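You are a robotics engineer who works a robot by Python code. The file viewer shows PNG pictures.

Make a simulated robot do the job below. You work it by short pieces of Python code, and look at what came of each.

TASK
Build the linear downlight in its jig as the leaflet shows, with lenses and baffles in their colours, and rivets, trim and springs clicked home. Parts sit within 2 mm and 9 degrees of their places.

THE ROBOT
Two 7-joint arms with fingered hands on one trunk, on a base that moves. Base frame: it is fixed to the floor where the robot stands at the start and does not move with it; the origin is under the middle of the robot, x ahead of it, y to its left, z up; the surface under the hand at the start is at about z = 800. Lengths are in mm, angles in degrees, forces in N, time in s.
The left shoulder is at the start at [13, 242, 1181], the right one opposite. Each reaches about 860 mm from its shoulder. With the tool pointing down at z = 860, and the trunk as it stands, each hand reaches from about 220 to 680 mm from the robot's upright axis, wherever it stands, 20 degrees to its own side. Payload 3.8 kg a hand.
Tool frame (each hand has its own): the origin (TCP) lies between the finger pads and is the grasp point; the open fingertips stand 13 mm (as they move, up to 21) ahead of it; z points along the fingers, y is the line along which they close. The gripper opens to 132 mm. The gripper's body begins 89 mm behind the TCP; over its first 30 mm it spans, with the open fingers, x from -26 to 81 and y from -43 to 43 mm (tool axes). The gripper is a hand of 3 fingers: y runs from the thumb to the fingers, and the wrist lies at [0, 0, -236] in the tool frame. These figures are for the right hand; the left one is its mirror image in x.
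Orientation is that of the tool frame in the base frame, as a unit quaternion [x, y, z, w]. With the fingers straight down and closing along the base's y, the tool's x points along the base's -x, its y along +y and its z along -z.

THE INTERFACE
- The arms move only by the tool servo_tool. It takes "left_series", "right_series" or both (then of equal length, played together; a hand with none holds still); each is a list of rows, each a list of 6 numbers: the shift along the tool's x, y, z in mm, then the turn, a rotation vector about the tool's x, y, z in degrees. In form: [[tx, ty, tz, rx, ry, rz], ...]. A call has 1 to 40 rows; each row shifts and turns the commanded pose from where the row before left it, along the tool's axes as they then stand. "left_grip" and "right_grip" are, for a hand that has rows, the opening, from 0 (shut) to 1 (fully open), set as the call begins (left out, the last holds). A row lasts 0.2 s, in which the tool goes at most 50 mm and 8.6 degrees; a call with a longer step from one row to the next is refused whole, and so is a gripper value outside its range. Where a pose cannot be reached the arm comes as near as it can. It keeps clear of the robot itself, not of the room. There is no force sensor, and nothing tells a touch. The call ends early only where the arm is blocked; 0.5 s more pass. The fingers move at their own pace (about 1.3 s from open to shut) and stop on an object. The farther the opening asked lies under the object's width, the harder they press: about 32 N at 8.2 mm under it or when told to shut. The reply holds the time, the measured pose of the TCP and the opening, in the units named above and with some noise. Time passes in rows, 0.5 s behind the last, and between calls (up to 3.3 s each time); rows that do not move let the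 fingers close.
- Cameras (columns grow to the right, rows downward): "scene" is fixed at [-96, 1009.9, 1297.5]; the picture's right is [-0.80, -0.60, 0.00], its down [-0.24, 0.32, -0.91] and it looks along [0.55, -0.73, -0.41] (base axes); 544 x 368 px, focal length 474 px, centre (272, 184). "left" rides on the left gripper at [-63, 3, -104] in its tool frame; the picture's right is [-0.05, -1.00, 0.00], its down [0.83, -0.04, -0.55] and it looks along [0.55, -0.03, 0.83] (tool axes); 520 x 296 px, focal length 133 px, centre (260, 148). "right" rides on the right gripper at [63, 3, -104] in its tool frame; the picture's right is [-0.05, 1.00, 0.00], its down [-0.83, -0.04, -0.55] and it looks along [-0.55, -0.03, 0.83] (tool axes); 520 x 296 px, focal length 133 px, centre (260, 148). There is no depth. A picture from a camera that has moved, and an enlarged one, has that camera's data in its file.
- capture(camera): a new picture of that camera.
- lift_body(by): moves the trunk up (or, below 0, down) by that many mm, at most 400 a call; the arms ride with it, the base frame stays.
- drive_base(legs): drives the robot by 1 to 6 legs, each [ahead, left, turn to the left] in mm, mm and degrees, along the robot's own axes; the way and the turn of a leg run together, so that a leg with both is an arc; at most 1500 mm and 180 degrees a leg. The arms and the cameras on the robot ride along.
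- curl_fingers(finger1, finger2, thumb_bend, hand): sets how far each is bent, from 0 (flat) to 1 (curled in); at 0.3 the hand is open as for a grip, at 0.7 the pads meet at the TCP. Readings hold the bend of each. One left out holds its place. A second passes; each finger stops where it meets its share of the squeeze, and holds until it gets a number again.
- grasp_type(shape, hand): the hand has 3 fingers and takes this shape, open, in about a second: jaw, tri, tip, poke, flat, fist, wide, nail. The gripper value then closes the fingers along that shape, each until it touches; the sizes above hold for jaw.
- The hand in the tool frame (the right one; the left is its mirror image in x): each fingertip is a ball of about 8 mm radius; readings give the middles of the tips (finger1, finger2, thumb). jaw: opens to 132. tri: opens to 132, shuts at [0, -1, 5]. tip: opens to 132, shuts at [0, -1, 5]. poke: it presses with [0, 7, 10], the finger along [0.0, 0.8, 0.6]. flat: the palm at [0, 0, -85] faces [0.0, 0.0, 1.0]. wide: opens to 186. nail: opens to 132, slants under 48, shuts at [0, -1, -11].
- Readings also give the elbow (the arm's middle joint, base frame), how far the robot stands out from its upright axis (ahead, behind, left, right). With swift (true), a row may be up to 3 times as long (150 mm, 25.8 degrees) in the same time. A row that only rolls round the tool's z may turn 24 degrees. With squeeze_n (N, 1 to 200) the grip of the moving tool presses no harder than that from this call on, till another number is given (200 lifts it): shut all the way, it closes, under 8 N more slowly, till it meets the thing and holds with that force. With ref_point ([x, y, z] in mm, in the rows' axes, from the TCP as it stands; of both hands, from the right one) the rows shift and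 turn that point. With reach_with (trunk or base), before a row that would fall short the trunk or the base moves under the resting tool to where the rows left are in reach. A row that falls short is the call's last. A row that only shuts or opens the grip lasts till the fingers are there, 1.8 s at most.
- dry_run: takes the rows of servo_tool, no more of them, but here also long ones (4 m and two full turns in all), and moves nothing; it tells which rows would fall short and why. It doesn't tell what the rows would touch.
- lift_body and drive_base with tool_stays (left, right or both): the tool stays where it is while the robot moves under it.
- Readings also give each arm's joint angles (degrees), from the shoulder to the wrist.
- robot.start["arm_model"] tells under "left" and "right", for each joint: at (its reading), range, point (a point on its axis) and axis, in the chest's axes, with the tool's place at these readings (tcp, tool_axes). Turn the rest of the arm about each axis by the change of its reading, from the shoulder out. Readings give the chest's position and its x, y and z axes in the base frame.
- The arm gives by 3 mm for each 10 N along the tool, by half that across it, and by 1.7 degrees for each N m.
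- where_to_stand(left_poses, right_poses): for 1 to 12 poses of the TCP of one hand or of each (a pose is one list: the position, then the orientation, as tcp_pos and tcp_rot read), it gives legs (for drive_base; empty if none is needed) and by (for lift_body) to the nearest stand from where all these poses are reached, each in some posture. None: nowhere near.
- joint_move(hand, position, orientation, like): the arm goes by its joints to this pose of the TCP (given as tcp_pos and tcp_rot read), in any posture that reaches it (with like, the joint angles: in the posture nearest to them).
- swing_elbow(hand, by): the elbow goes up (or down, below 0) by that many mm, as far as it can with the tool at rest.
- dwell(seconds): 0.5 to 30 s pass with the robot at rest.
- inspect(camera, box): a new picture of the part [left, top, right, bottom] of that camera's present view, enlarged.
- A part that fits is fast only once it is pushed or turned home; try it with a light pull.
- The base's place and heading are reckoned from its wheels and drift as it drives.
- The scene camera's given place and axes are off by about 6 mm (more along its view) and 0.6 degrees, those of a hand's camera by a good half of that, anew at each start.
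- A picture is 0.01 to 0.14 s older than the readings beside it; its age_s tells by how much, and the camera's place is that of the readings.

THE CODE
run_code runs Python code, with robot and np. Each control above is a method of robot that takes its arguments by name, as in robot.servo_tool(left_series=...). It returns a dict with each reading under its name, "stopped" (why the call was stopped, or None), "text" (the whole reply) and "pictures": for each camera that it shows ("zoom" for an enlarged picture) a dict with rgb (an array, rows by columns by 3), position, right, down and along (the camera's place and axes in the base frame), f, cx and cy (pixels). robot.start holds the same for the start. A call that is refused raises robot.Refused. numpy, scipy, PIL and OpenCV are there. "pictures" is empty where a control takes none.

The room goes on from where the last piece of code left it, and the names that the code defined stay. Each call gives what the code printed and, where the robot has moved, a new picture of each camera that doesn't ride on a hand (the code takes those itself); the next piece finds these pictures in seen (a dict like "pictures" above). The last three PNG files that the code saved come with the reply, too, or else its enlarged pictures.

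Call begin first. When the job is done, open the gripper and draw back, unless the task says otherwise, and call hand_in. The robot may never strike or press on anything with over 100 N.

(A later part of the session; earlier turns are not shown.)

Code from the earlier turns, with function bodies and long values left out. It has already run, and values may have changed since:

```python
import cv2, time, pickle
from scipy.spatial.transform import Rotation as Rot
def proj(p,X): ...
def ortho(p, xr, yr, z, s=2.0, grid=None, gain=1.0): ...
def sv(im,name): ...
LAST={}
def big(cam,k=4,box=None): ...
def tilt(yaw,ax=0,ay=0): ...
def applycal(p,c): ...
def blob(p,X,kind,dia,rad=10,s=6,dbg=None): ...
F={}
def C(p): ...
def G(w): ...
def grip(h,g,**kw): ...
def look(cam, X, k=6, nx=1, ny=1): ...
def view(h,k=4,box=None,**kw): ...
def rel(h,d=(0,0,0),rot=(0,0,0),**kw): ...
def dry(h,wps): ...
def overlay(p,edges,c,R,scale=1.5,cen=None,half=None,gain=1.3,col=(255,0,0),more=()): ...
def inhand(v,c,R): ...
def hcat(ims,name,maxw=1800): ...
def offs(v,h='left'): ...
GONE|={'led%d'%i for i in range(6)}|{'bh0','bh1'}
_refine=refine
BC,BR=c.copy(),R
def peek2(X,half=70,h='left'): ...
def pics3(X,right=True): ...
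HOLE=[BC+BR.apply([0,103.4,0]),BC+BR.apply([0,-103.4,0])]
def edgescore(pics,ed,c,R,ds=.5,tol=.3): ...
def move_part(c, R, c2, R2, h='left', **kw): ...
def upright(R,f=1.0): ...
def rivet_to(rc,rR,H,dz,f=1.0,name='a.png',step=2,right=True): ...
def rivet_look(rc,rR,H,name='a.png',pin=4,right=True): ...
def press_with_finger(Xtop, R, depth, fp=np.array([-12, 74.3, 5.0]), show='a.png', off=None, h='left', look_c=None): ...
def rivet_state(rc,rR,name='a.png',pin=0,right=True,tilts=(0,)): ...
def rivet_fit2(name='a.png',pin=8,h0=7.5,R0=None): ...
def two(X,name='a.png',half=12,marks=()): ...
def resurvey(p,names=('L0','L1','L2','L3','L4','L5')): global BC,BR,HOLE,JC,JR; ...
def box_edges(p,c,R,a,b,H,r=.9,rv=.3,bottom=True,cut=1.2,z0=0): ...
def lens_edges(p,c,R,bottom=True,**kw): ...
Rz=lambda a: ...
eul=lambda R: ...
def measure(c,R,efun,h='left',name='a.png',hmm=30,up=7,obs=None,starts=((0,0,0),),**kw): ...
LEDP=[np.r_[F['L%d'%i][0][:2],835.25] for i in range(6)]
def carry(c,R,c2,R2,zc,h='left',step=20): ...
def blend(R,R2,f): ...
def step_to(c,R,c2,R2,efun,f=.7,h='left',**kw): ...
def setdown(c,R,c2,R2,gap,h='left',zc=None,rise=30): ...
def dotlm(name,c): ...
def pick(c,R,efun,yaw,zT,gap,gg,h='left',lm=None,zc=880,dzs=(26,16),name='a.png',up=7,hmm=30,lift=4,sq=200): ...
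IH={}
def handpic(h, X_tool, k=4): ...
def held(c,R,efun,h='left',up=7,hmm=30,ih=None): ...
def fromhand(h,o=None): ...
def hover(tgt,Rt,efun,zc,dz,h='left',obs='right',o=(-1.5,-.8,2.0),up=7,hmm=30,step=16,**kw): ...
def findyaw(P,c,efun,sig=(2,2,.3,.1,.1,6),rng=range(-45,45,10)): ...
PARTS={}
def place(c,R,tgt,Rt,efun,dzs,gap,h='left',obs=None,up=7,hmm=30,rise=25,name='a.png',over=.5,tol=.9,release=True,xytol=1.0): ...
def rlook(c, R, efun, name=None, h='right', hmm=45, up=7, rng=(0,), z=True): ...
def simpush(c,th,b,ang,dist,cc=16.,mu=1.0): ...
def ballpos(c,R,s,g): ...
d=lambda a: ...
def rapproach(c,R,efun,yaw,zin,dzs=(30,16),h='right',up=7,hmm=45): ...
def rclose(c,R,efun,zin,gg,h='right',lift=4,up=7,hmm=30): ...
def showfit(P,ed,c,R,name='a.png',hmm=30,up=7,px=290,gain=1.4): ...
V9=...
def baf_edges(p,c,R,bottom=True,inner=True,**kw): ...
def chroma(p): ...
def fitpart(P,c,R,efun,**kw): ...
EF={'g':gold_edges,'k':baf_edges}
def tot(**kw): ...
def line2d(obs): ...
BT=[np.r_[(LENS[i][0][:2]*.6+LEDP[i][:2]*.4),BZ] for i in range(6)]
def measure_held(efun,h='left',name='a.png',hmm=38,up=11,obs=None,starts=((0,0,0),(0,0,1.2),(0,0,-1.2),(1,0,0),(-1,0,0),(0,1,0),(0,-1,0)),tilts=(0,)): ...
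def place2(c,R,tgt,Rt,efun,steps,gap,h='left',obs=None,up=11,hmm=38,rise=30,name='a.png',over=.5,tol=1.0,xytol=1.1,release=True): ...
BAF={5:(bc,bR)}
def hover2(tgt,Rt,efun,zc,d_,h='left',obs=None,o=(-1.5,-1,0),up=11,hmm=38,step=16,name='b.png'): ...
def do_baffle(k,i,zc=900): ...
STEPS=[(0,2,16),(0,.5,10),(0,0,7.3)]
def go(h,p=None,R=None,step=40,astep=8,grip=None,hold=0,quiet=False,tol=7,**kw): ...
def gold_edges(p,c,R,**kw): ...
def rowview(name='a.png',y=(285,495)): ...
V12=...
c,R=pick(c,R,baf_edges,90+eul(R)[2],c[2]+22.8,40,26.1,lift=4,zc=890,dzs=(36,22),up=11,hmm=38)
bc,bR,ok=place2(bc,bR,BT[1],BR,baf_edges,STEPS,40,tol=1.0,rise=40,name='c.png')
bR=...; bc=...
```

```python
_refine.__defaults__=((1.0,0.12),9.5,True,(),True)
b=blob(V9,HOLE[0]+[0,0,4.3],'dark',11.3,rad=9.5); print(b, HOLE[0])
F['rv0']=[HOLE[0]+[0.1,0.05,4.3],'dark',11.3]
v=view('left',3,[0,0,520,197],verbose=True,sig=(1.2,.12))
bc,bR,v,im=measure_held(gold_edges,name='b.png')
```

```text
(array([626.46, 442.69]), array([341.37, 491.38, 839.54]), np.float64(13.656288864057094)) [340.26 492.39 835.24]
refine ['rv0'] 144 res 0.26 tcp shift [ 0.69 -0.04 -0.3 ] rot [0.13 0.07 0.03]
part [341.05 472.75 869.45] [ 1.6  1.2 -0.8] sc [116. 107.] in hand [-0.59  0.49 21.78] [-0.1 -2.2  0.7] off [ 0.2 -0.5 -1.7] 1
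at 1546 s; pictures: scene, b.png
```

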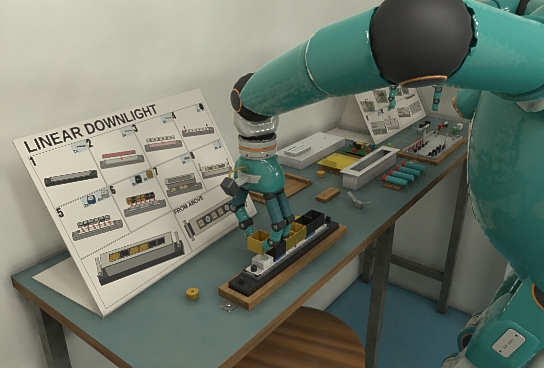

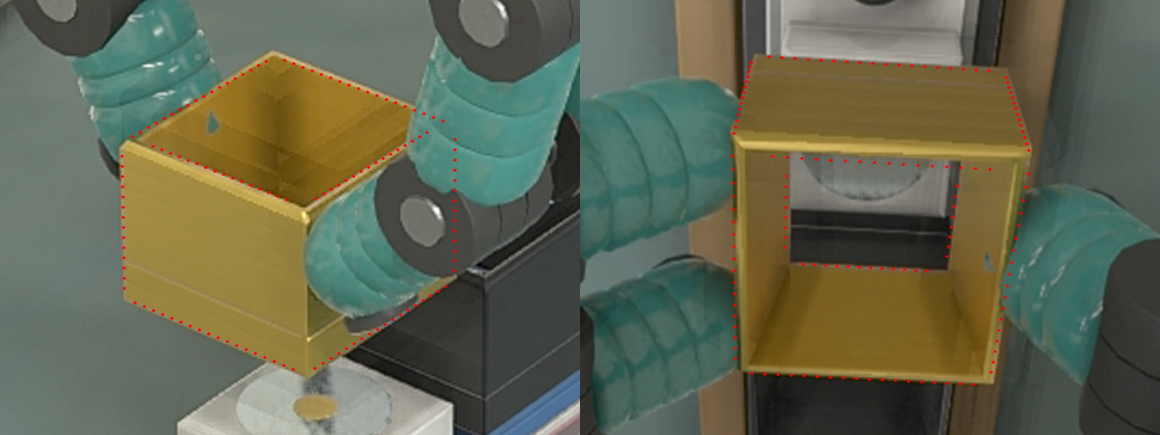

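```python
del F['rv0']; _refine.__defaults__=((1.0,0.12),7,True,(),True)
_measure_held=measure_held
def measure_held_y(efun,h='left',name='a.png',hmm=38,up=11,obs=None,starts=None,tilts=None):
    v=view(h,3,[0,0,520,197],verbose=False,sig=(1.2,.12)); T,Rt=v['tcpm']; c=T+Rt.apply(IH[h][0]); R=Rt*IH[h][1]
    P=[look('scene',c+[0,0,up]),applycal(look(h,c+[0,0,up],k=4),v['dc'])]
    c,R,ed,sc=max((fitpart(P[1:],c+np.array(s,float),Rot.from_rotvec(t,degrees=True)*R,efun) for s in ((0,0,0),(0,0,1.5),(0,0,-1.5)) for t in ((0,0,0),(2,0,0),(-2,0,0))),key=lambda f:sum(f[3]))
    IH[h]=inhand(v,c,R); e=eul(IH[h][1]*tilt(90)); e[2]=(e[2]+45)%90-45
    c2,R2,ed2,sc2=max((fitpart(P[:1],c+[0,dy,0],R,efun,sig=(.05,1.5,.12,.1,.1,.1)) for dy in (-1.5,-.7,0,.7,1.5)),key=lambda f:sum(f[3]))
    ims=showfit(P[:1],ed2,c2,R2,None,hmm=hmm,up=up)+showfit(P[1:],ed,c,R,None,hmm=hmm,up=up)
    if name: hcat(ims,name)
    print('part',c2.round(2),eul(R2).round(1),'shift',(c2-c).round(2),'sc',np.round(sc2+sc),'in hand',IH[h][0].round(2),e.round(1),'off',offs(v,h)[:3].round(1),v['nlm'])
    return c2,R2,v,ims
measure_held=measure_held_y
bc,bR,v,im=measure_held(gold_edges,name='b.png')
bc,bR,ok=place2(bc,bR,BT[0]+[0,.15,0],BR,gold_edges,[(0,2.5,26)]+STEPS,40,tol=1.3,rise=40); BAF[0]=(bc,bR)
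measure_held=_measure_held
```

```text
part [341.06 473.09 869.93] [ 0.3  0.7 -0.2] shift [-0.07 -0.27 -0.63] sc [ 73. 139.] in hand [-0.9   0.51 20.62] [ 0.9 -0.4  0.1] off [ 0.3 -0.3 -1.7] 0
part [340.95 472.25 870.09] [ 0.6 -1.   0.6] shift [-0.02  0.97 -0.38] sc [ 81. 149.] in hand [-0.91  0.08 20.6 ] [ 1.8 -0.3 -0.7] off [ 0.6 -0.8 -0.9] 0
 err [0.7  0.81 1.09]
part [340.4  469.26 858.36] [-1.3 -0.3  0.5] shift [-0.06 -0.85 -0.32] sc [ 80. 145.] in hand [-0.68  0.06 20.64] [ 1.6  0.5 -0.6] off [ 0.4 -0.7 -1.6] 0
 err [ 0.15 -1.68 -0.64]
part [339.98 468.18 853.13] [-0.8  0.2  0. ] shift [-0.05 -0.58 -0.17] sc [ 84. 150.] in hand [-0.59  0.09 20.88] [ 1.1 -0.1 -0.8] off [ 0.1 -1.2 -1.4] 0
 err [-0.26 -1.26  0.13]
part [339.8  468.43 849.33] [-0.2 -0.  -0.2] shift [-0.1  -1.39 -0.82] sc [103. 147.] in hand [-0.56  0.14 20.96] [ 1.3  0.4 -0.4] off [-0.1  0.1 -1.6] 0
 err [-0.45 -0.51 -0.97]
part [340.26 468.56 844.31] [-0.4 -0.5 -0.1] shift [-0.09 -1.89 -0.38] sc [ 81. 148.] in hand [-1.05  0.05 20.17] [ 2.1 -0.7 -0.6] off [ 0.1  0.1 -1. ] 0
 down [ 0.01 -0.38  1.31]
NOT RELEASED
at 1554 s; pictures: scene, b.png, a.png
```

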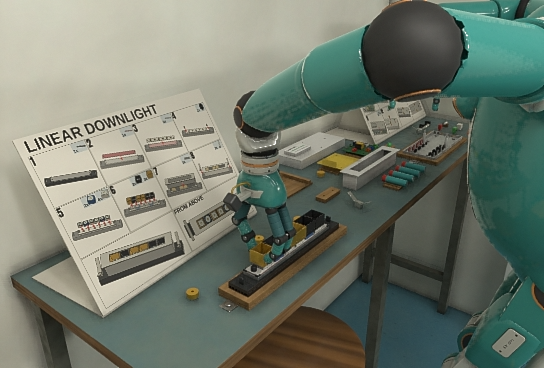

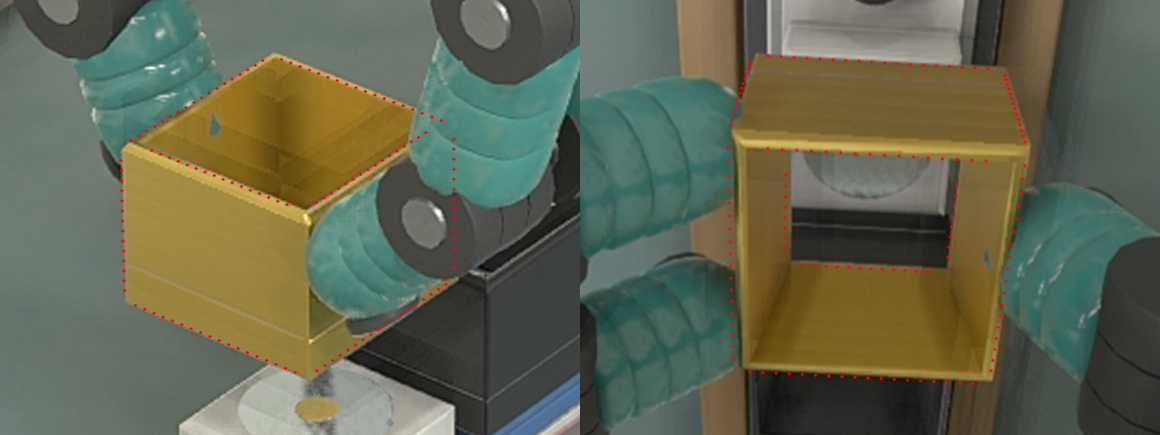

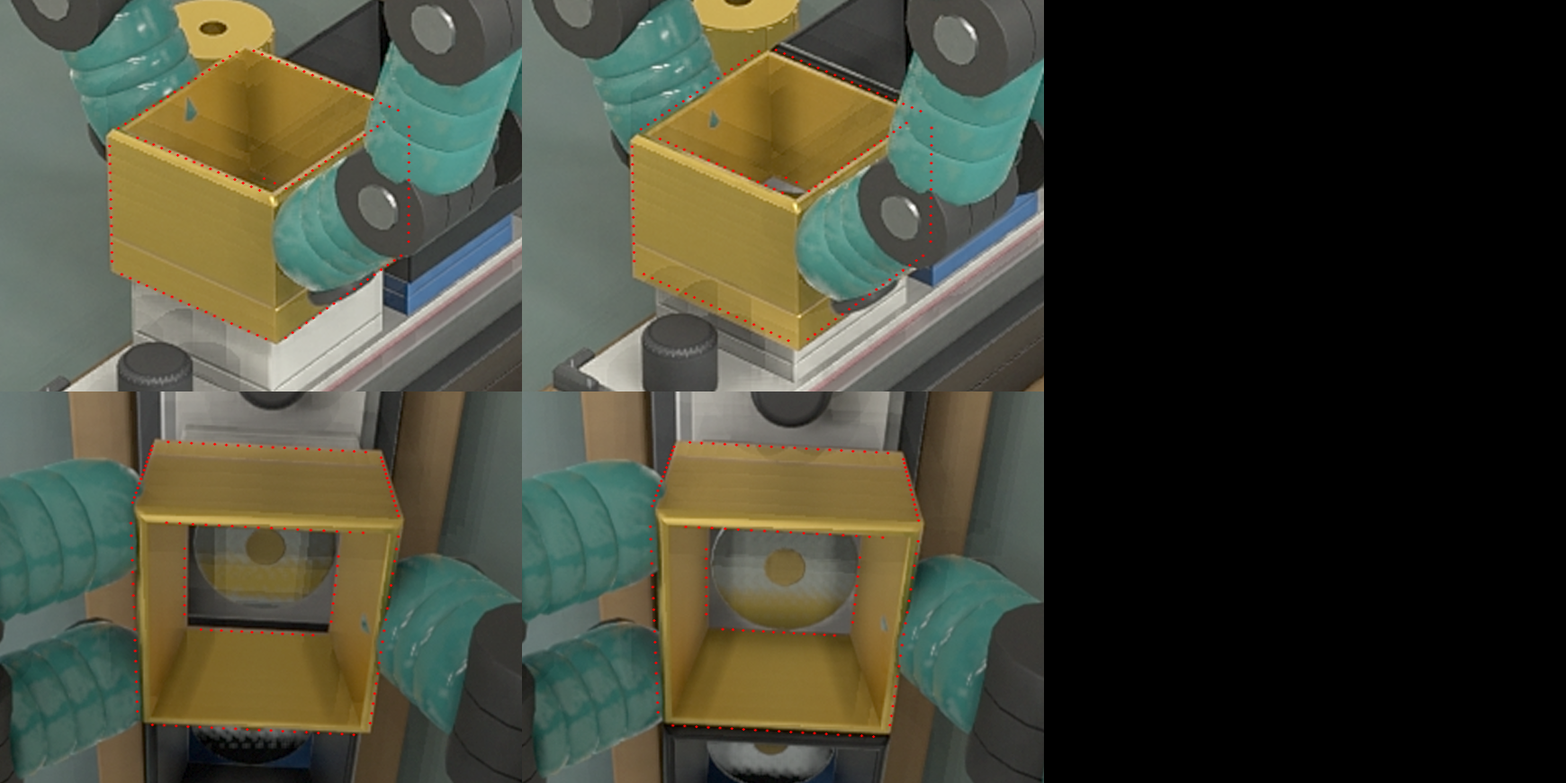

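```python
grip('left',G(40)); rel('left',hold=3,quiet=True); rel('left',[0,0,50],step=4,hold=1,quiet=True)
go('left',(350,400,960),tilt(90),step=20,grip=1.0,hold=6,quiet=True)
V13=view('left',5,[156,0,364,237],verbose=True)
go('left',(350,290,960),tilt(90),step=20,hold=3,quiet=True)
V14=view('left',5,[156,0,364,237],verbose=True)
go('left',(400,120,960),tilt(90),step=25,hold=3,quiet=True)
S6=rowview('a.png')
sv(np.vstack([ortho(p,(316,364),(240,540),866.3,6,4,1.7) for p in (V13,V14)]),'b.png')
COL='gkggkk'
for i in range(6):
    c,R,ed,sc=max((fitpart([S6,V13,V14],BT[i]+[dx,dy,0],BR,EF[COL[i]],sig=(2,2,.05,.05,.05,3),wins=((.8,.5),(.5,.4))) for dx in (-.6,.6) for dy in (-.6,.6)),key=lambda f:sum(f[3])); BAF[i]=(c,R); print(i,(c-LEDP[i]).round(2),eul(R).round(1),np.round(sc))
```

```text
refine ['nut0', 'nut1', 'nut2', 'yh'] 271 res 0.15 tcp shift [ 0.68 -0.49  0.07] rot [ 0.16  0.1  -0.02]
refine ['nut0', 'nut1', 'nut2', 'yh'] 197 res 0.23 tcp shift [0.78 0.01 0.19] rot [-0.03  0.07 -0.02]
0 [-0.18 -0.13  8.04] [ 0.1 -0.2 -0.3] [140. 157.   0.]
1 [-0.45  0.11  8.24] [-0.   0.  -0.1] [148. 167.   0.]
2 [-0.64  0.72  7.99] [ 0.1 -0.2 -0. ] [ 93. 127.  30.]
3 [-0.34  0.79  7.73] [ 0.3 -0.1  0.1] [112.  96. 155.]
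4 [0.23 0.92 8.02] [ 0. -0.  0.] [121. 124. 114.]
5 [0.13 0.22 8.06] [ 0.  -0.1  0.1] [139. 117. 144.]
at 1567 s; pictures: scene, a.png, b.png
```

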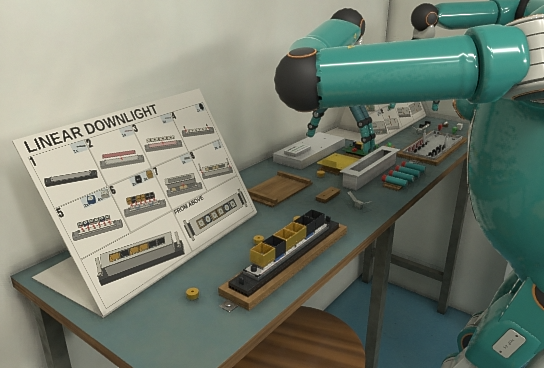

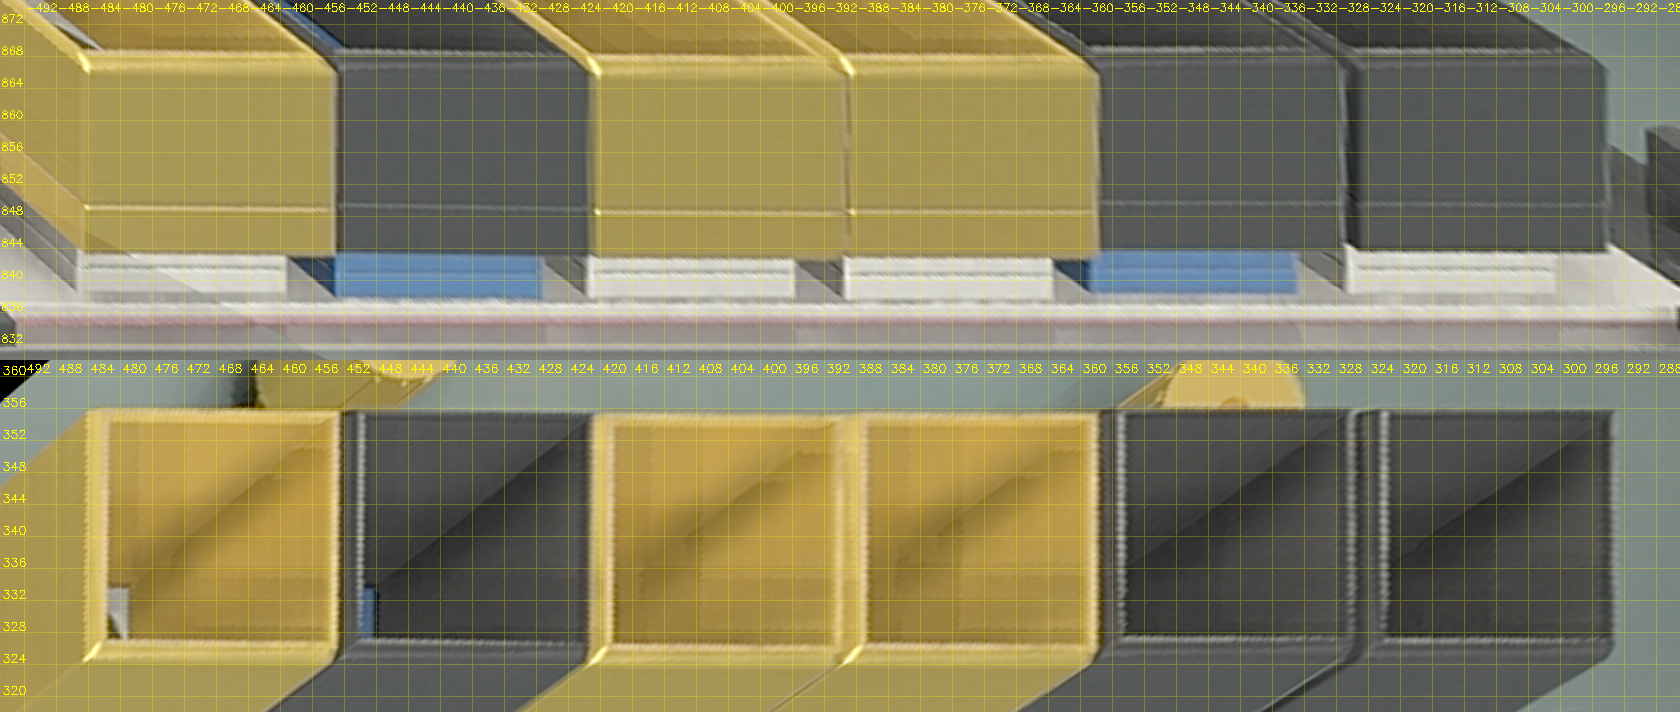

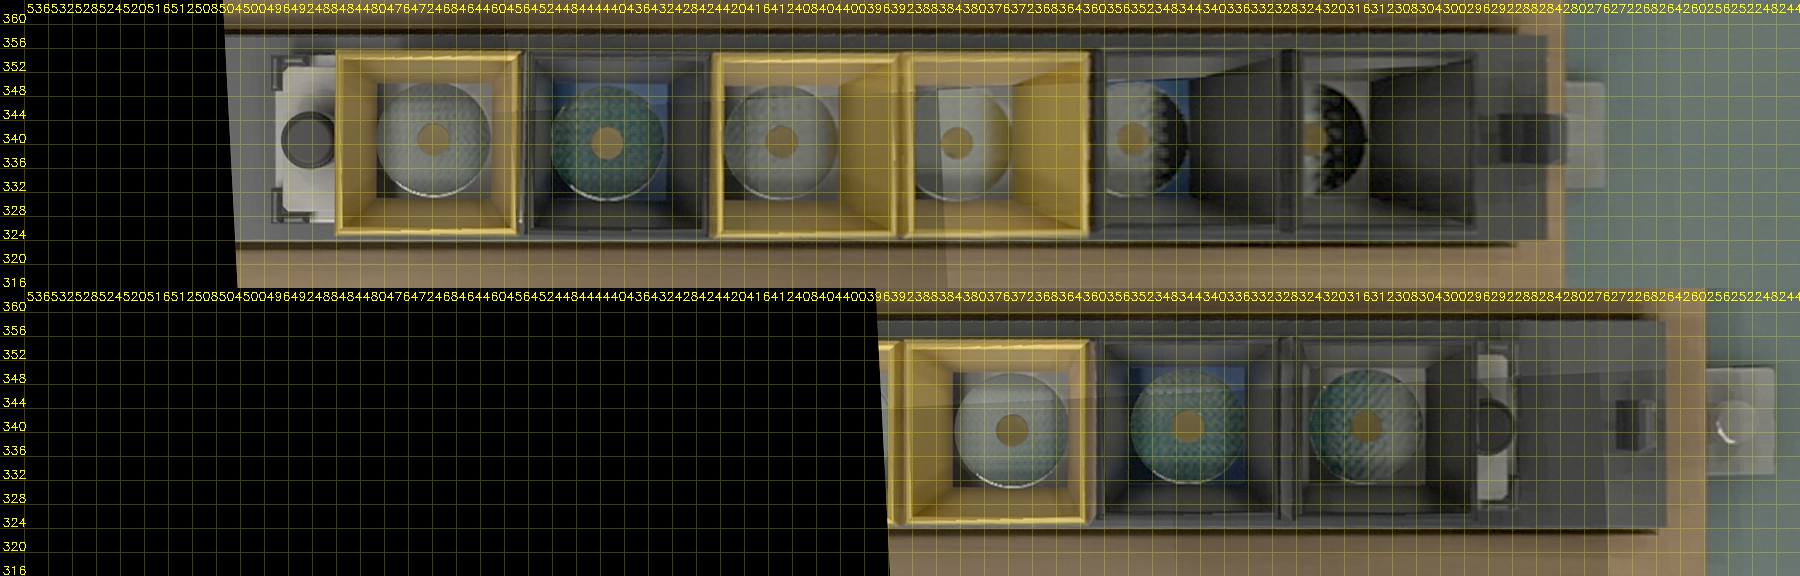

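```python
go('left',(413,-84,930),tilt(90),step=25,hold=3,quiet=True)
V15=view('left',5,[104,0,416,296],verbose=True)
go('left',(345,10,900),tilt(90),step=25,hold=3,quiet=True)
V16=view('left',5,[208,0,520,237],verbose=True)
go('left',(380,300,960),tilt(90),step=30,hold=1,quiet=True)
S7=C(big('scene',6,[325,135,415,196]))
sv(np.vstack([ortho(V15,(378,450),(-215,45),842.8,7,5,1.4),ortho(V16,(378,450),(-215,45),842.8,7,5,1.4)]),'a.png')
hcat([cv2.resize(V16['rgb'],None,fx=.7,fy=.7),cv2.resize(S7['rgb'],None,fx=1.3,fy=1.3)],'b.png')
```

```text
refine ['nut0', 'yh'] 4 res 0.08 tcp shift [ 0.76 -0.3   0.7 ] rot [-0.01  0.06 -0.  ]
refine ['nut0'] 0 res 0.02 tcp shift [0.91 0.14 0.64] rot [-0.01  0.06  0.02]
at 1574 s; pictures: scene, a.png, b.png
```

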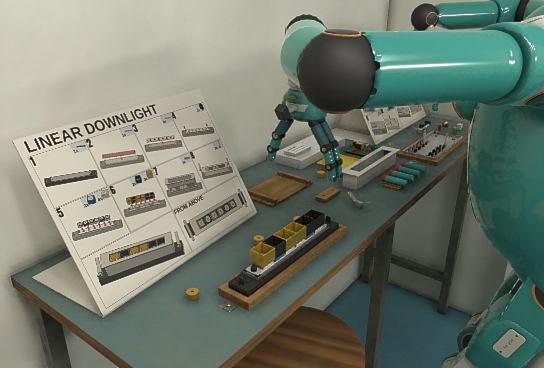

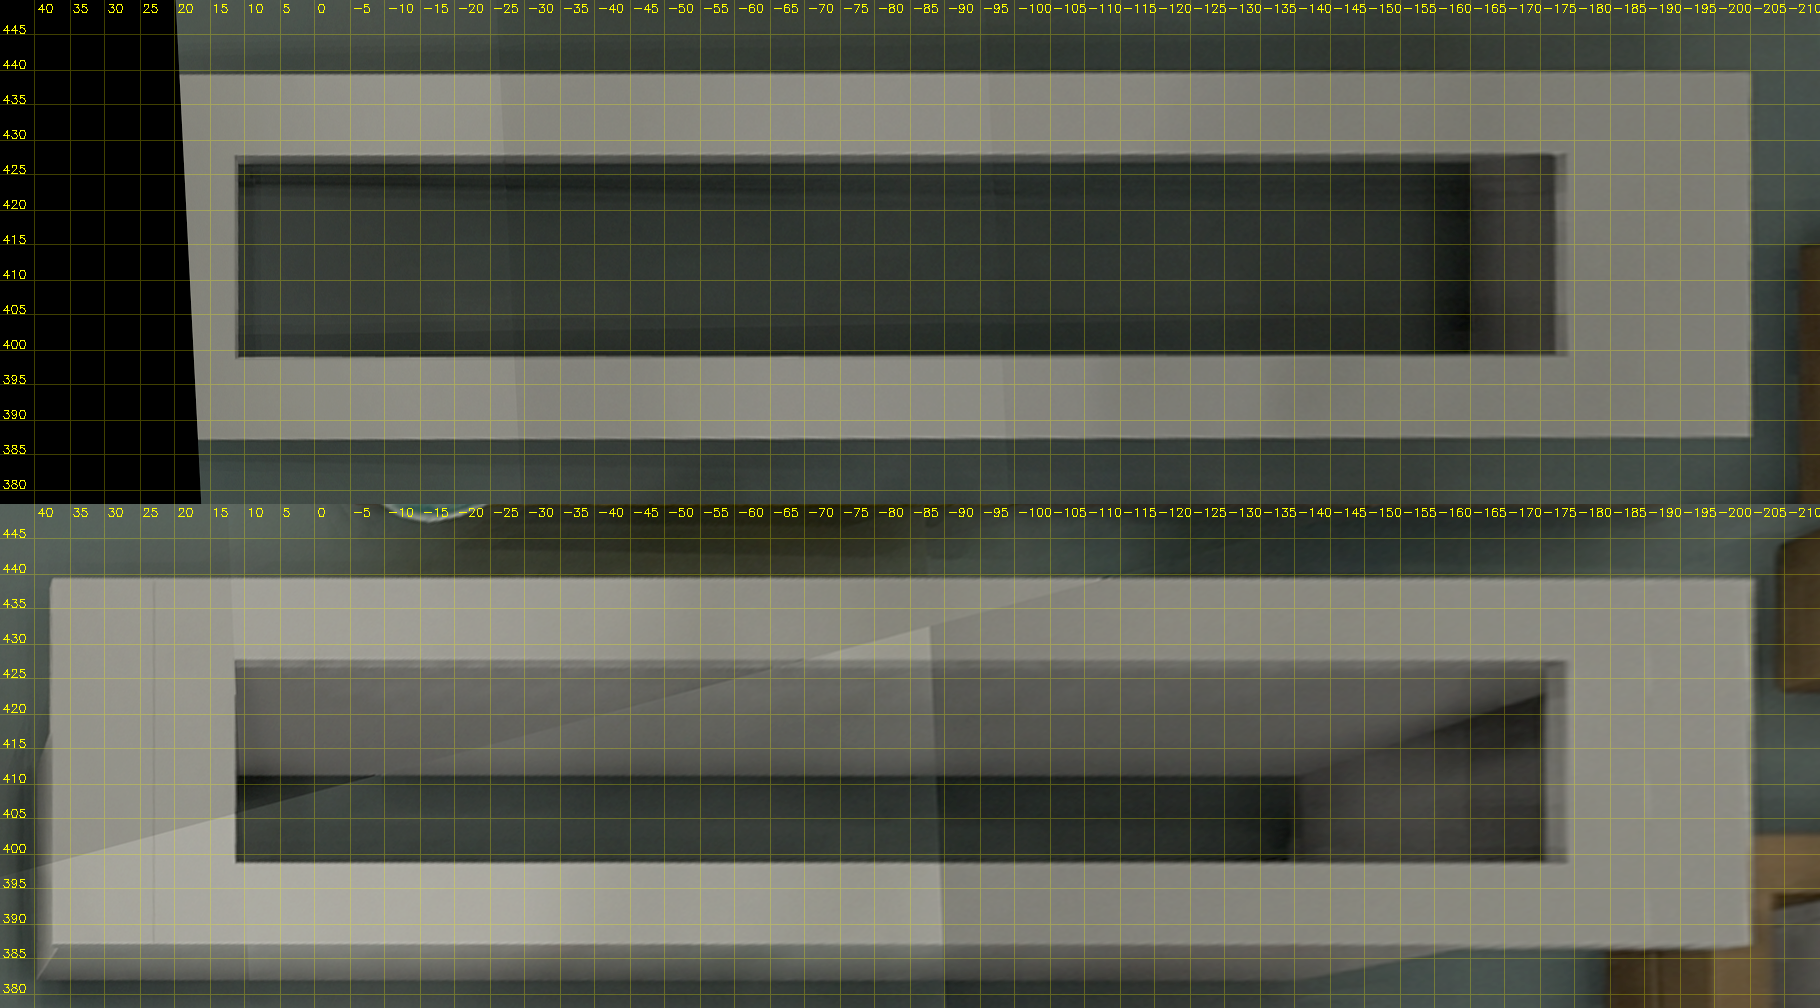

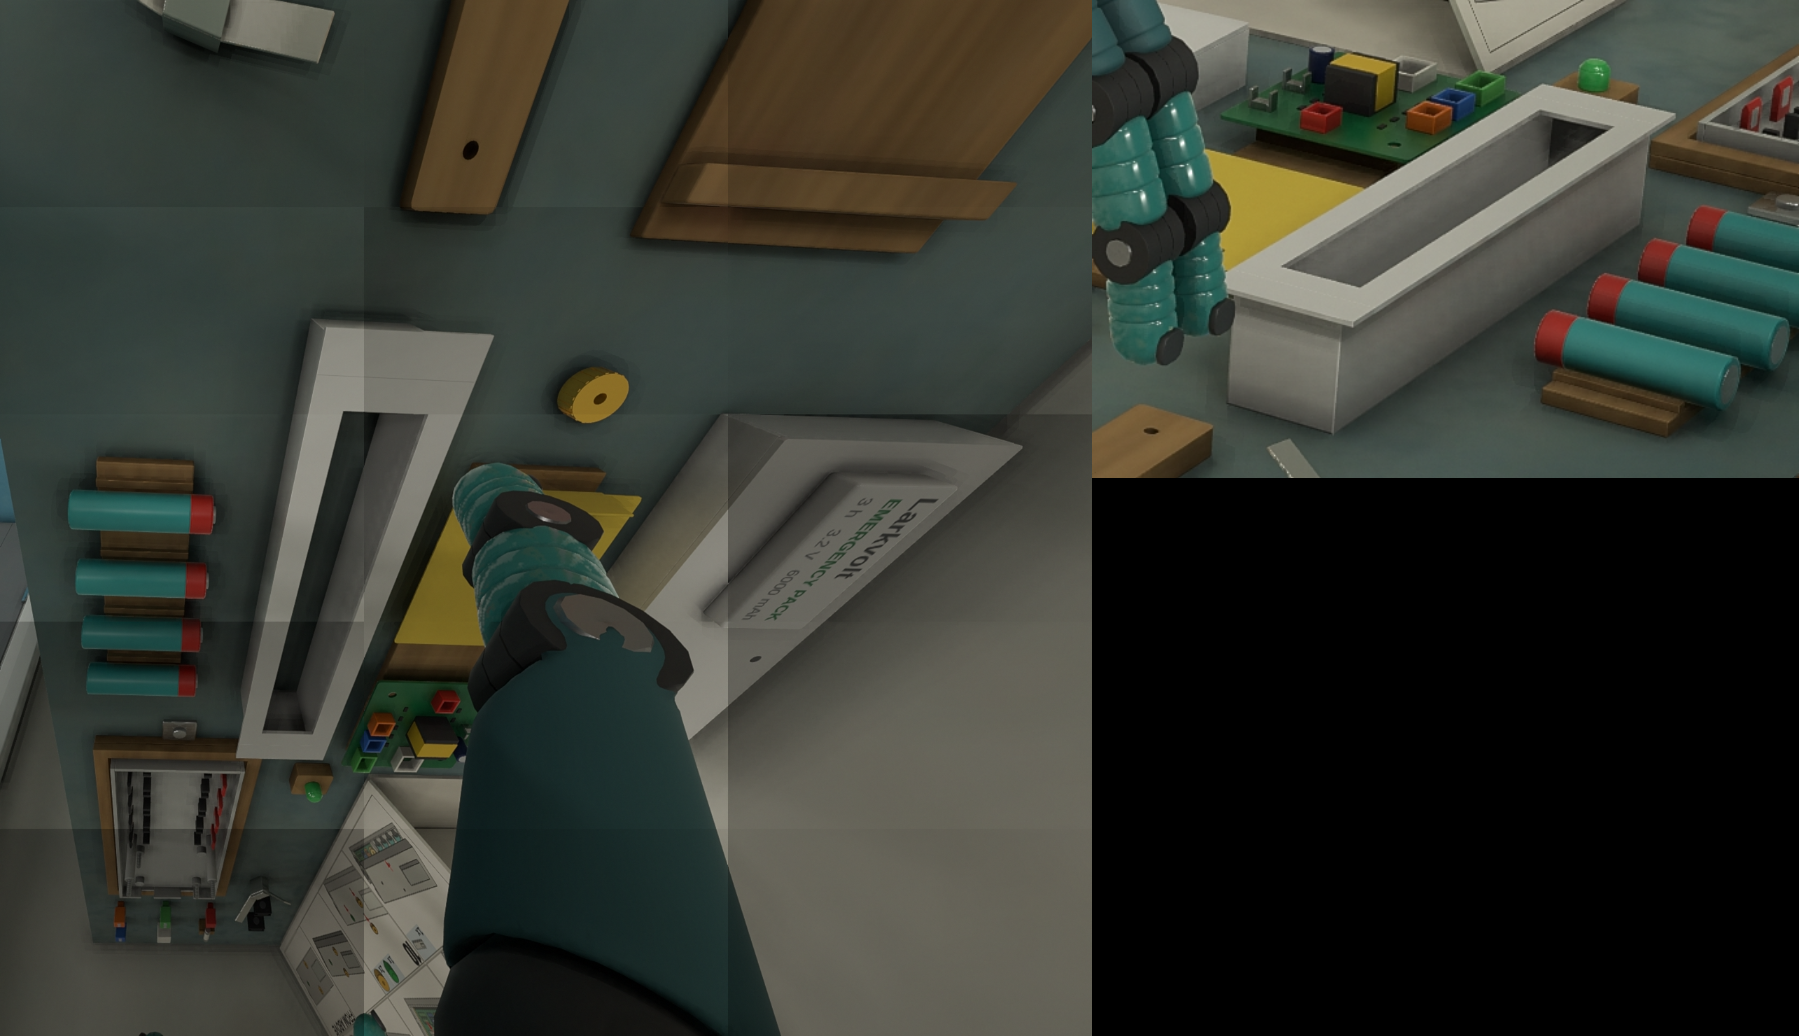

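```python
print(V15['position'],V16['position'])
TD=dict(fx=26.1,fy=121.4,wx=14.4,wy=95,H=42.3,bw=19.5,bl=115.5,iw=17.5,il=113.5,t=2.)
def trim_edges(p,c,R,inner=False,win=True,body=True,**kw):
    d=dict(TD); d.update(kw); H=d['H']; o_=R.inv().apply(np.array(p['position'])-c); E=[]
    N=[np.array(n,float) for n in ((1,0,0),(0,1,0),(-1,0,0),(0,-1,0))]; Z=np.array([0,0,1.])
    f=[d['fx'],d['fy']]*2; w=[d['wx'],d['wy']]*2; b=[d['bw'],d['bl']]*2; ii=[d['iw'],d['il']]*2
    def seg(A,B,test):
        n=max(2,int(np.linalg.norm(B-A)/2)); Q=A+(B-A)*np.linspace(0,1,n)[:,None]; ok=test(Q)
        if ok.sum()>1: E.append((Q[ok][0],Q[ok][-1]))
    def at(Q,z): return Q+(o_-Q)*((z-Q[:,2])/(o_[2]-Q[:,2]))[:,None]
    outside=lambda Q:(np.abs(at(Q,H-2)[:,0])>d['fx']+1.5)|(np.abs(at(Q,H-2)[:,1])>d['fy']+1.5)
    inwin=lambda Q:(np.abs(at(Q,H)[:,0])<d['wx']-1.5)&(np.abs(at(Q,H)[:,1])<d['wy']-2.5)
    vis=[o_@N[i]>b[i] for i in range(4)]
    for i in range(4):
        n=N[i];t=N[(i+1)%4];j=(i+1)%4
        z=H-d['t'] if o_@n>f[i] else H
        E.append((n*f[i]-t*(f[j]-1)+Z*z,n*f[i]+t*(f[j]-1)+Z*z))
        if win: E.append((n*w[i]-t*(w[j]-1)+Z*H,n*w[i]+t*(w[j]-1)+Z*H))
        if body and vis[i]: seg(n*b[i]-t*(b[j]-1),n*b[i]+t*(b[j]-1),outside)
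        if body and vis[i]!=vis[j]: seg(n*b[i]+t*b[j]+Z,n*b[i]+t*b[j]+Z*(H-3),outside)
        if inner: seg(n*ii[i]-t*(ii[j]-1),n*ii[i]+t*(ii[j]-1),inwin)
    return E
P=[S7,V15,V16]
tc,tR,ed,sc=fitpart(P,np.array([413.4,-83.8,800.5]),Rz(0),trim_edges,sig=(2,2,2,.1,.1,1),ds=2,body=False); print(tc,eul(tR),np.round(sc))
for key,vals in (('bw',np.arange(18.5,22.1,.35)),('bl',np.arange(114,118,.4)),('iw',np.arange(15,19.1,.35)),('il',np.arange(110,116,.5)),('fx',np.arange(25.8,26.5,.1)),('fy',np.arange(120.8,122.2,.2)),('wx',np.arange(14,15,.1)),('wy',np.arange(94.2,95.8,.2))):
    s=[np.round(edgescore(P,{i:trim_edges(p,tc,tR,inner=True,**{key:v}) for i,p in enumerate(P)},tc,tR,ds=2)) for v in vals]; s=np.array(s)
    print(key,[round(float(vals[k]),2) for k in s.argmax(0)],(s.max(0)-s.min(0)),'all',round(vals[s.sum(1).argmax()],2))
ed={i:trim_edges(p,tc,tR,inner=True) for i,p in enumerate(P)}
hcat([overlay(V16,ed[2],tc,tR,1.3,cen=tc+[0,40,20],half=380,gain=1.6),overlay(S7,ed[0],tc,tR,2.2,cen=tc+[0,10,20],half=200)],'a.png')
```

```text
[ 409.61  -26.74 1022.18] [340.87  66.59 992.52]
[413.21 -83.77 800.76] [0.1  0.33 0.11] [399. 403. 271.]
bw [19.55, 18.5, 19.9] [131.   0.  86.] all 19.55
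bl [115.6, 114.0, 116.0] [34.  0. 20.] all 116.0
iw [15.0, 15.35, 17.8] [ 0. 28. 80.] all 17.8
il [110.0, 114.0, 114.0] [ 0. 13.  5.] all 114.0
fx [26.2, 26.1, 25.9] [ 93. 155. 157.] all 26.1
fy [121.2, 121.4, 121.2] [18. 22. 24.] all 121.2
wx [14.4, 14.3, 14.7] [126. 133.  24.] all 14.3
wy [95.0, 94.8, 95.2] [16. 22. 11.] all 94.8
at 1574 s; pictures: a.png
```

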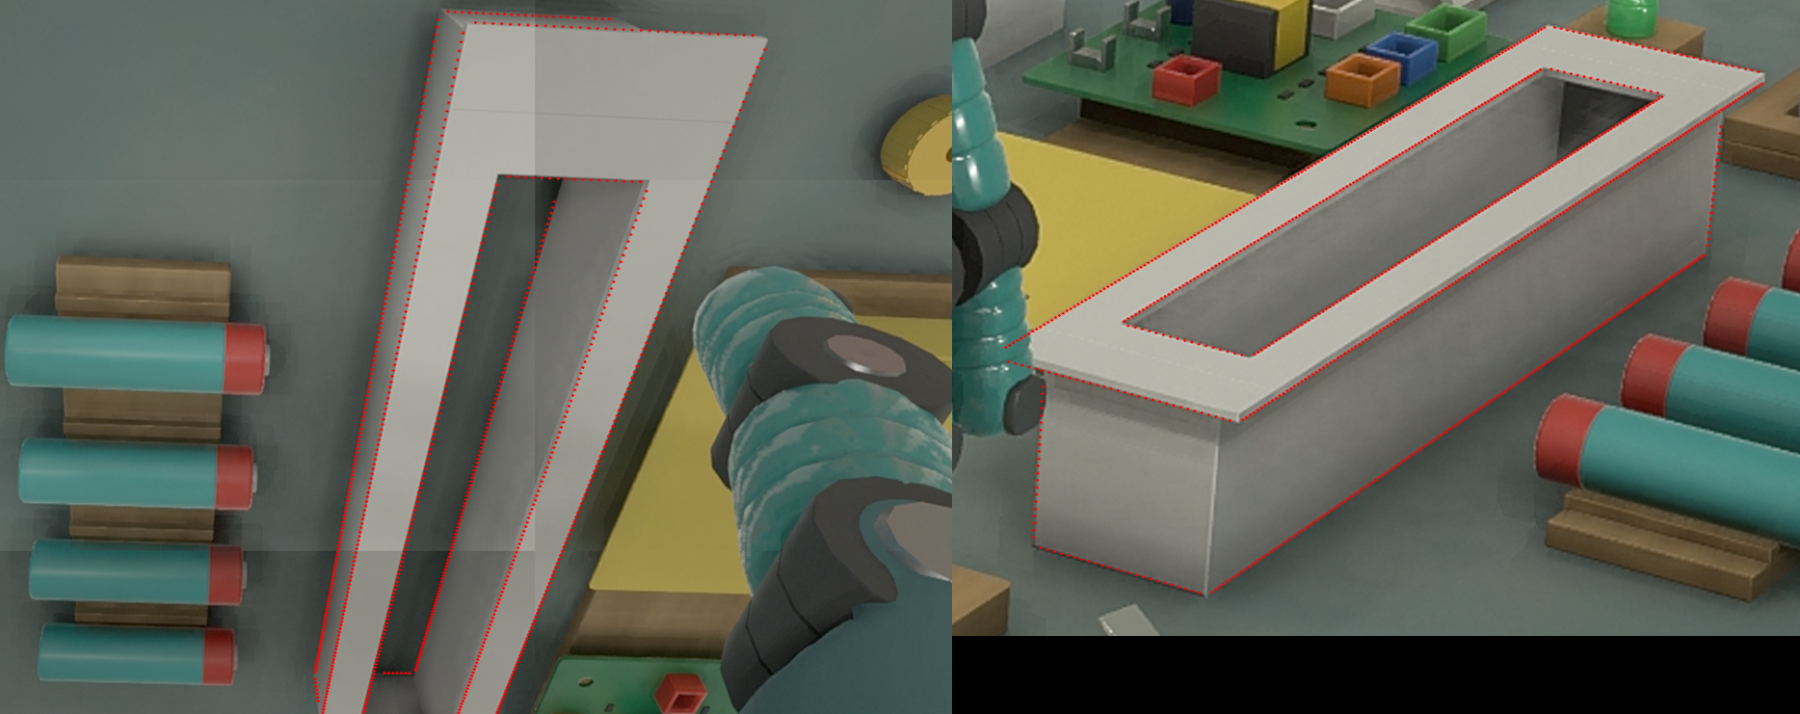

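```python
TD.update(bw=19.7,bl=115.8,iw=17.8,il=113.9,fy=121.3,wx=14.4,wy=94.9,H=42.1)
tc,tR,ed,sc=fitpart(P,tc,tR,trim_edges,sig=(2,2,2,.1,.1,1),ds=2); print(tc,eul(tR),np.round(sc))
sv(np.vstack([ortho(p,(340,490),(-150,-20),z,4,10,1.4) for p,z in ((V15,820),)]),'a.png')
hcat([ortho(p,(340,490),(-150,-20),820,4,10,1.4) for p in (V15,V16,V12)],'a.png')
print(dry('left',[((413,-84,930),tilt(90)),((413,-84,835),tilt(90)),((413,-84,930),tilt(90)),((340,389,930),tilt(90)),((340,389,861),tilt(90))]))
```

```text
[413.16 -83.76 800.96] [0.08 0.39 0.09] [527. 403. 398.]
every row is in reach
at 1574 s; pictures: scene, a.png
```

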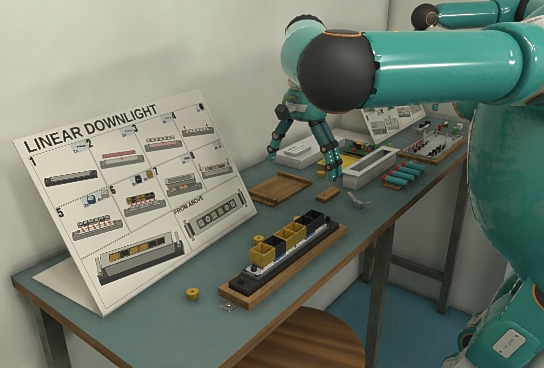

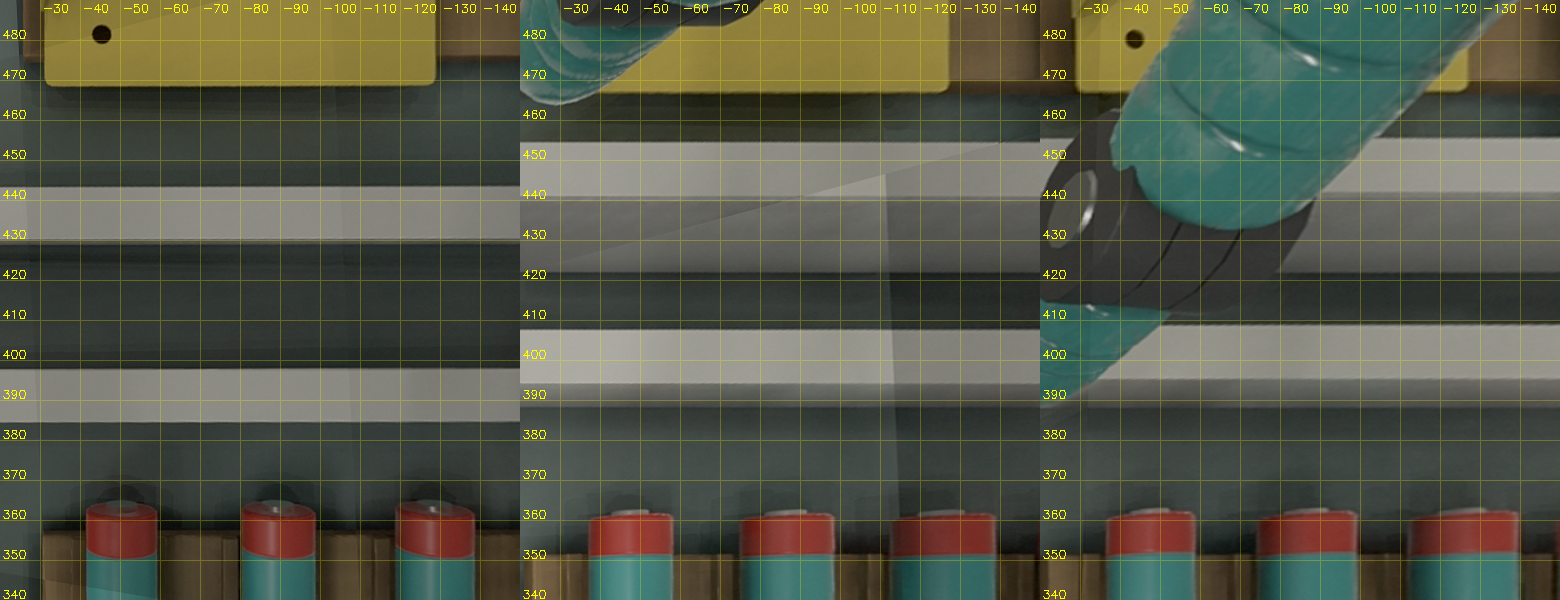

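```python
def measure_trim(c=None,R=None,h='left',obs=None,name='a.png',sig=(2,2,2,2,3,1),starts=((0,0,0),),box=(0,0,520,296)):
    v=view(h,3,list(box),verbose=False,sig=(1.2,.12)); T,Rt=v['tcpm']
    if c is None: c=T+Rt.apply(IH[h][0]); R=Rt*IH[h][1]
    P=[look('scene',c+[0,0,21],nx=2,ny=2),v]
    if obs: vr=view(obs,3,[0,0,520,296],verbose=False); P.append(applycal(look(obs,c+[0,-80,21],nx=2,ny=2),vr['dc']))
    c,R,ed,sc=max((fitpart(P,c+np.array(s,float),R,trim_edges,ds=2,sig=sig,wins=((3,2),(1.5,1),(.8,.5),(.5,.4))) for s in starts),key=lambda f:sum(f[3]))
    ih=inhand(v,c,R); e=eul(ih[1]*tilt(90))
    print('trim',c.round(2),eul(R).round(2),'sc',np.round(sc),'in hand',ih[0].round(2),e.round(2),'off',offs(v,h)[:3].round(1),v['nlm'])
    ims=[overlay(P[0],ed[0],c,R,600/(2*120*P[0]['f']/proj(P[0],c)[1])*1.3,cen=c+[0,10,21],half=120*P[0]['f']/proj(P[0],c)[1],gain=1.4),
         overlay(v,ed[1],c,R,.66,gain=1.5)[:,330:700]]
    if obs: ims.append(overlay(P[2],ed[2],c,R,1.4,cen=c+[0,-100,15],half=230,gain=1.5))
    if name: hcat(ims,name)
    return c,R,v,ih
go('left',(413,-84,905),tilt(90),step=25,grip=G(60),hold=6,quiet=True)
E=[];o6=np.zeros(6); zT=835.4
for dz in (40,24):
    go('left',np.r_[tc[:2],zT+dz]-o6[:3],Rot.from_rotvec(-o6[3:],degrees=True)*tilt(90.1),step=6,hold=2); c,R,v,ih=measure_trim(tc,tR,sig=(2,2,.3,.1,.1,1)); E.append(offs(v)); o6=np.mean(E,0)
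print(LAST['left_finger_gap'])
go('left',np.r_[tc[:2],zT]-o6[:3]+[.4,0,0],Rot.from_rotvec(-o6[3:],degrees=True)*tilt(90.1),step=3,hold=2); c,R,v,ih=measure_trim(tc,tR,sig=(2,2,.3,.1,.1,1))
hcat(peek2(tc+[0,0,30],110),'b.png')
```

```text
trim [413.49 -84.1  800.88] [0.07 0.06 0.13] sc [475. 358.] in hand [-0.68  1.14 75.85] [-0.3  -0.32 -0.22] off [ 1.2 -0.7  1.3] 2
trim [413.42 -84.23 800.97] [0.02 0.06 0.08] sc [403. 330.] in hand [ 0.42 -0.71 58.34] [0.15 0.09 0.25] off [ 0.9 -0.9  1.2] 2
59.2
trim [412.93 -83.73 801.48] [-0.09  0.03  0.03] sc [386. 345.] in hand [ 0.47  0.39 34.56] [0.05 0.27 0.29] off [ 0.8 -0.4  1.9] 1
at 1585 s; pictures: scene, a.png, b.png
```

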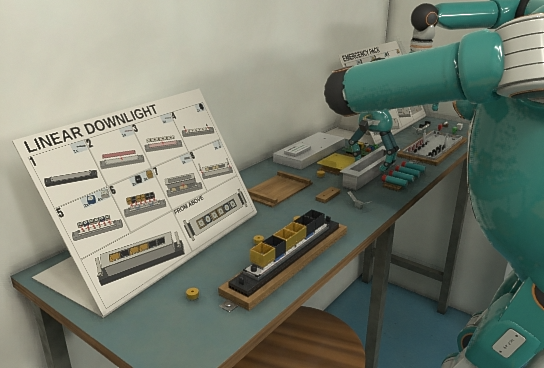

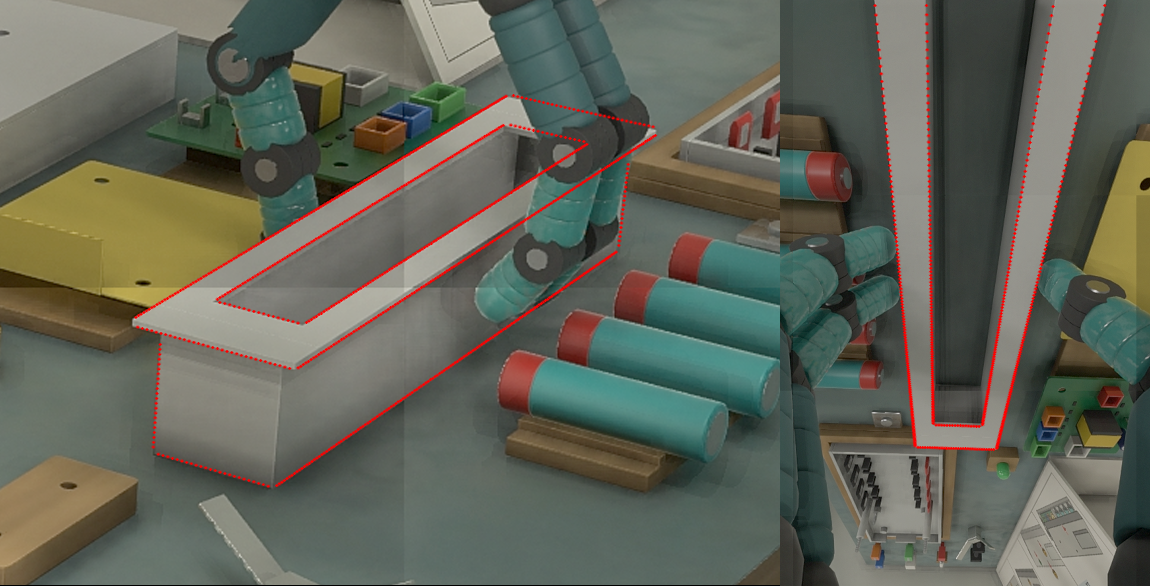

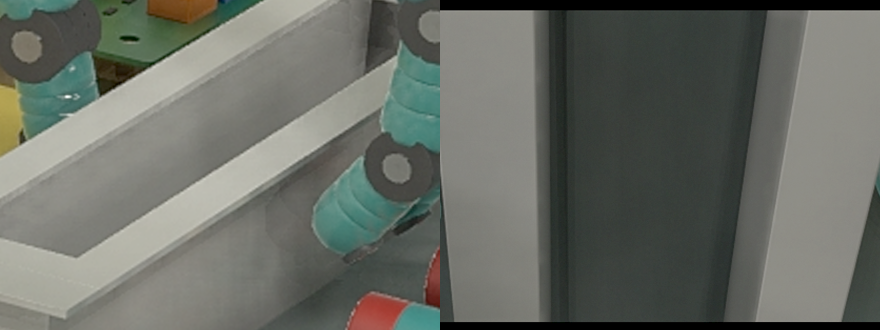

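```python
rel('left',[1.2,0,-.5],step=1,quiet=True)
grip('left',G(47)); r=rel('left',hold=3,quiet=True); print(r['left_finger_gap'])
grip('left',G(37.5)); r=rel('left',hold=4,quiet=True); print(r['left_finger_gap'],r['left_fingertips'])
c,R,v,ih=measure_trim(tc,tR,name=None); IH['left']=ih
r=rel('left',[0,0,6],step=1,hold=3,quiet=True); print(r['left_finger_gap'],r['left_fingertips'])
c,R,v,ih=measure_trim(name='a.png',starts=((0,0,0),(0,0,-2))); IH['left']=ih
for j in range(4): rel('left',[0,0,6],step=6,quiet=True); r=rel('left',[0,0,-6],step=6,quiet=True)
print(r['left_finger_gap'],r['left_fingertips'])
c,R,v,ih=measure_trim(name='b.png',starts=((0,0,0),(0,0,-2))); IH['left']=ih
```

```text
46.9
38.1 [[-12.4, 26.6, 4.4], [12.0, 26.4, 5.3], [-0.4, -27.7, 4.2]]
trim [416.54 -84.14 801.64] [ 0.08 -2.87  0.1 ] sc [399. 330.] in hand [ 0.52 -0.94 32.09] [2.93 0.02 0.2 ] off [ 1.9 -0.7  0.1] 1
36.9 [[-11.6, 27.0, 6.3], [11.9, 26.7, 6.1], [1.0, -28.8, 4.9]]
trim [415.75 -83.48 806.43] [ 0.14 -2.87 -0.01] sc [375. 298.] in hand [ 0.41 -0.86 33.42] [2.94 0.07 0.35] off [ 1.2 -0.2  0.2] 1
36.9 [[-11.6, 27.0, 6.3], [11.9, 26.7, 6.1], [1.0, -28.8, 4.9]]
trim [413.27 -79.04 808.59] [ 0.45 -2.79  0.19] sc [452. 127.] in hand [-4.29 -1.1  30.44] [ 2.91 -0.36  0.14] off [-1.5 -0.4 -0.6] 0
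at 1598 s; pictures: scene, a.png, b.png
```

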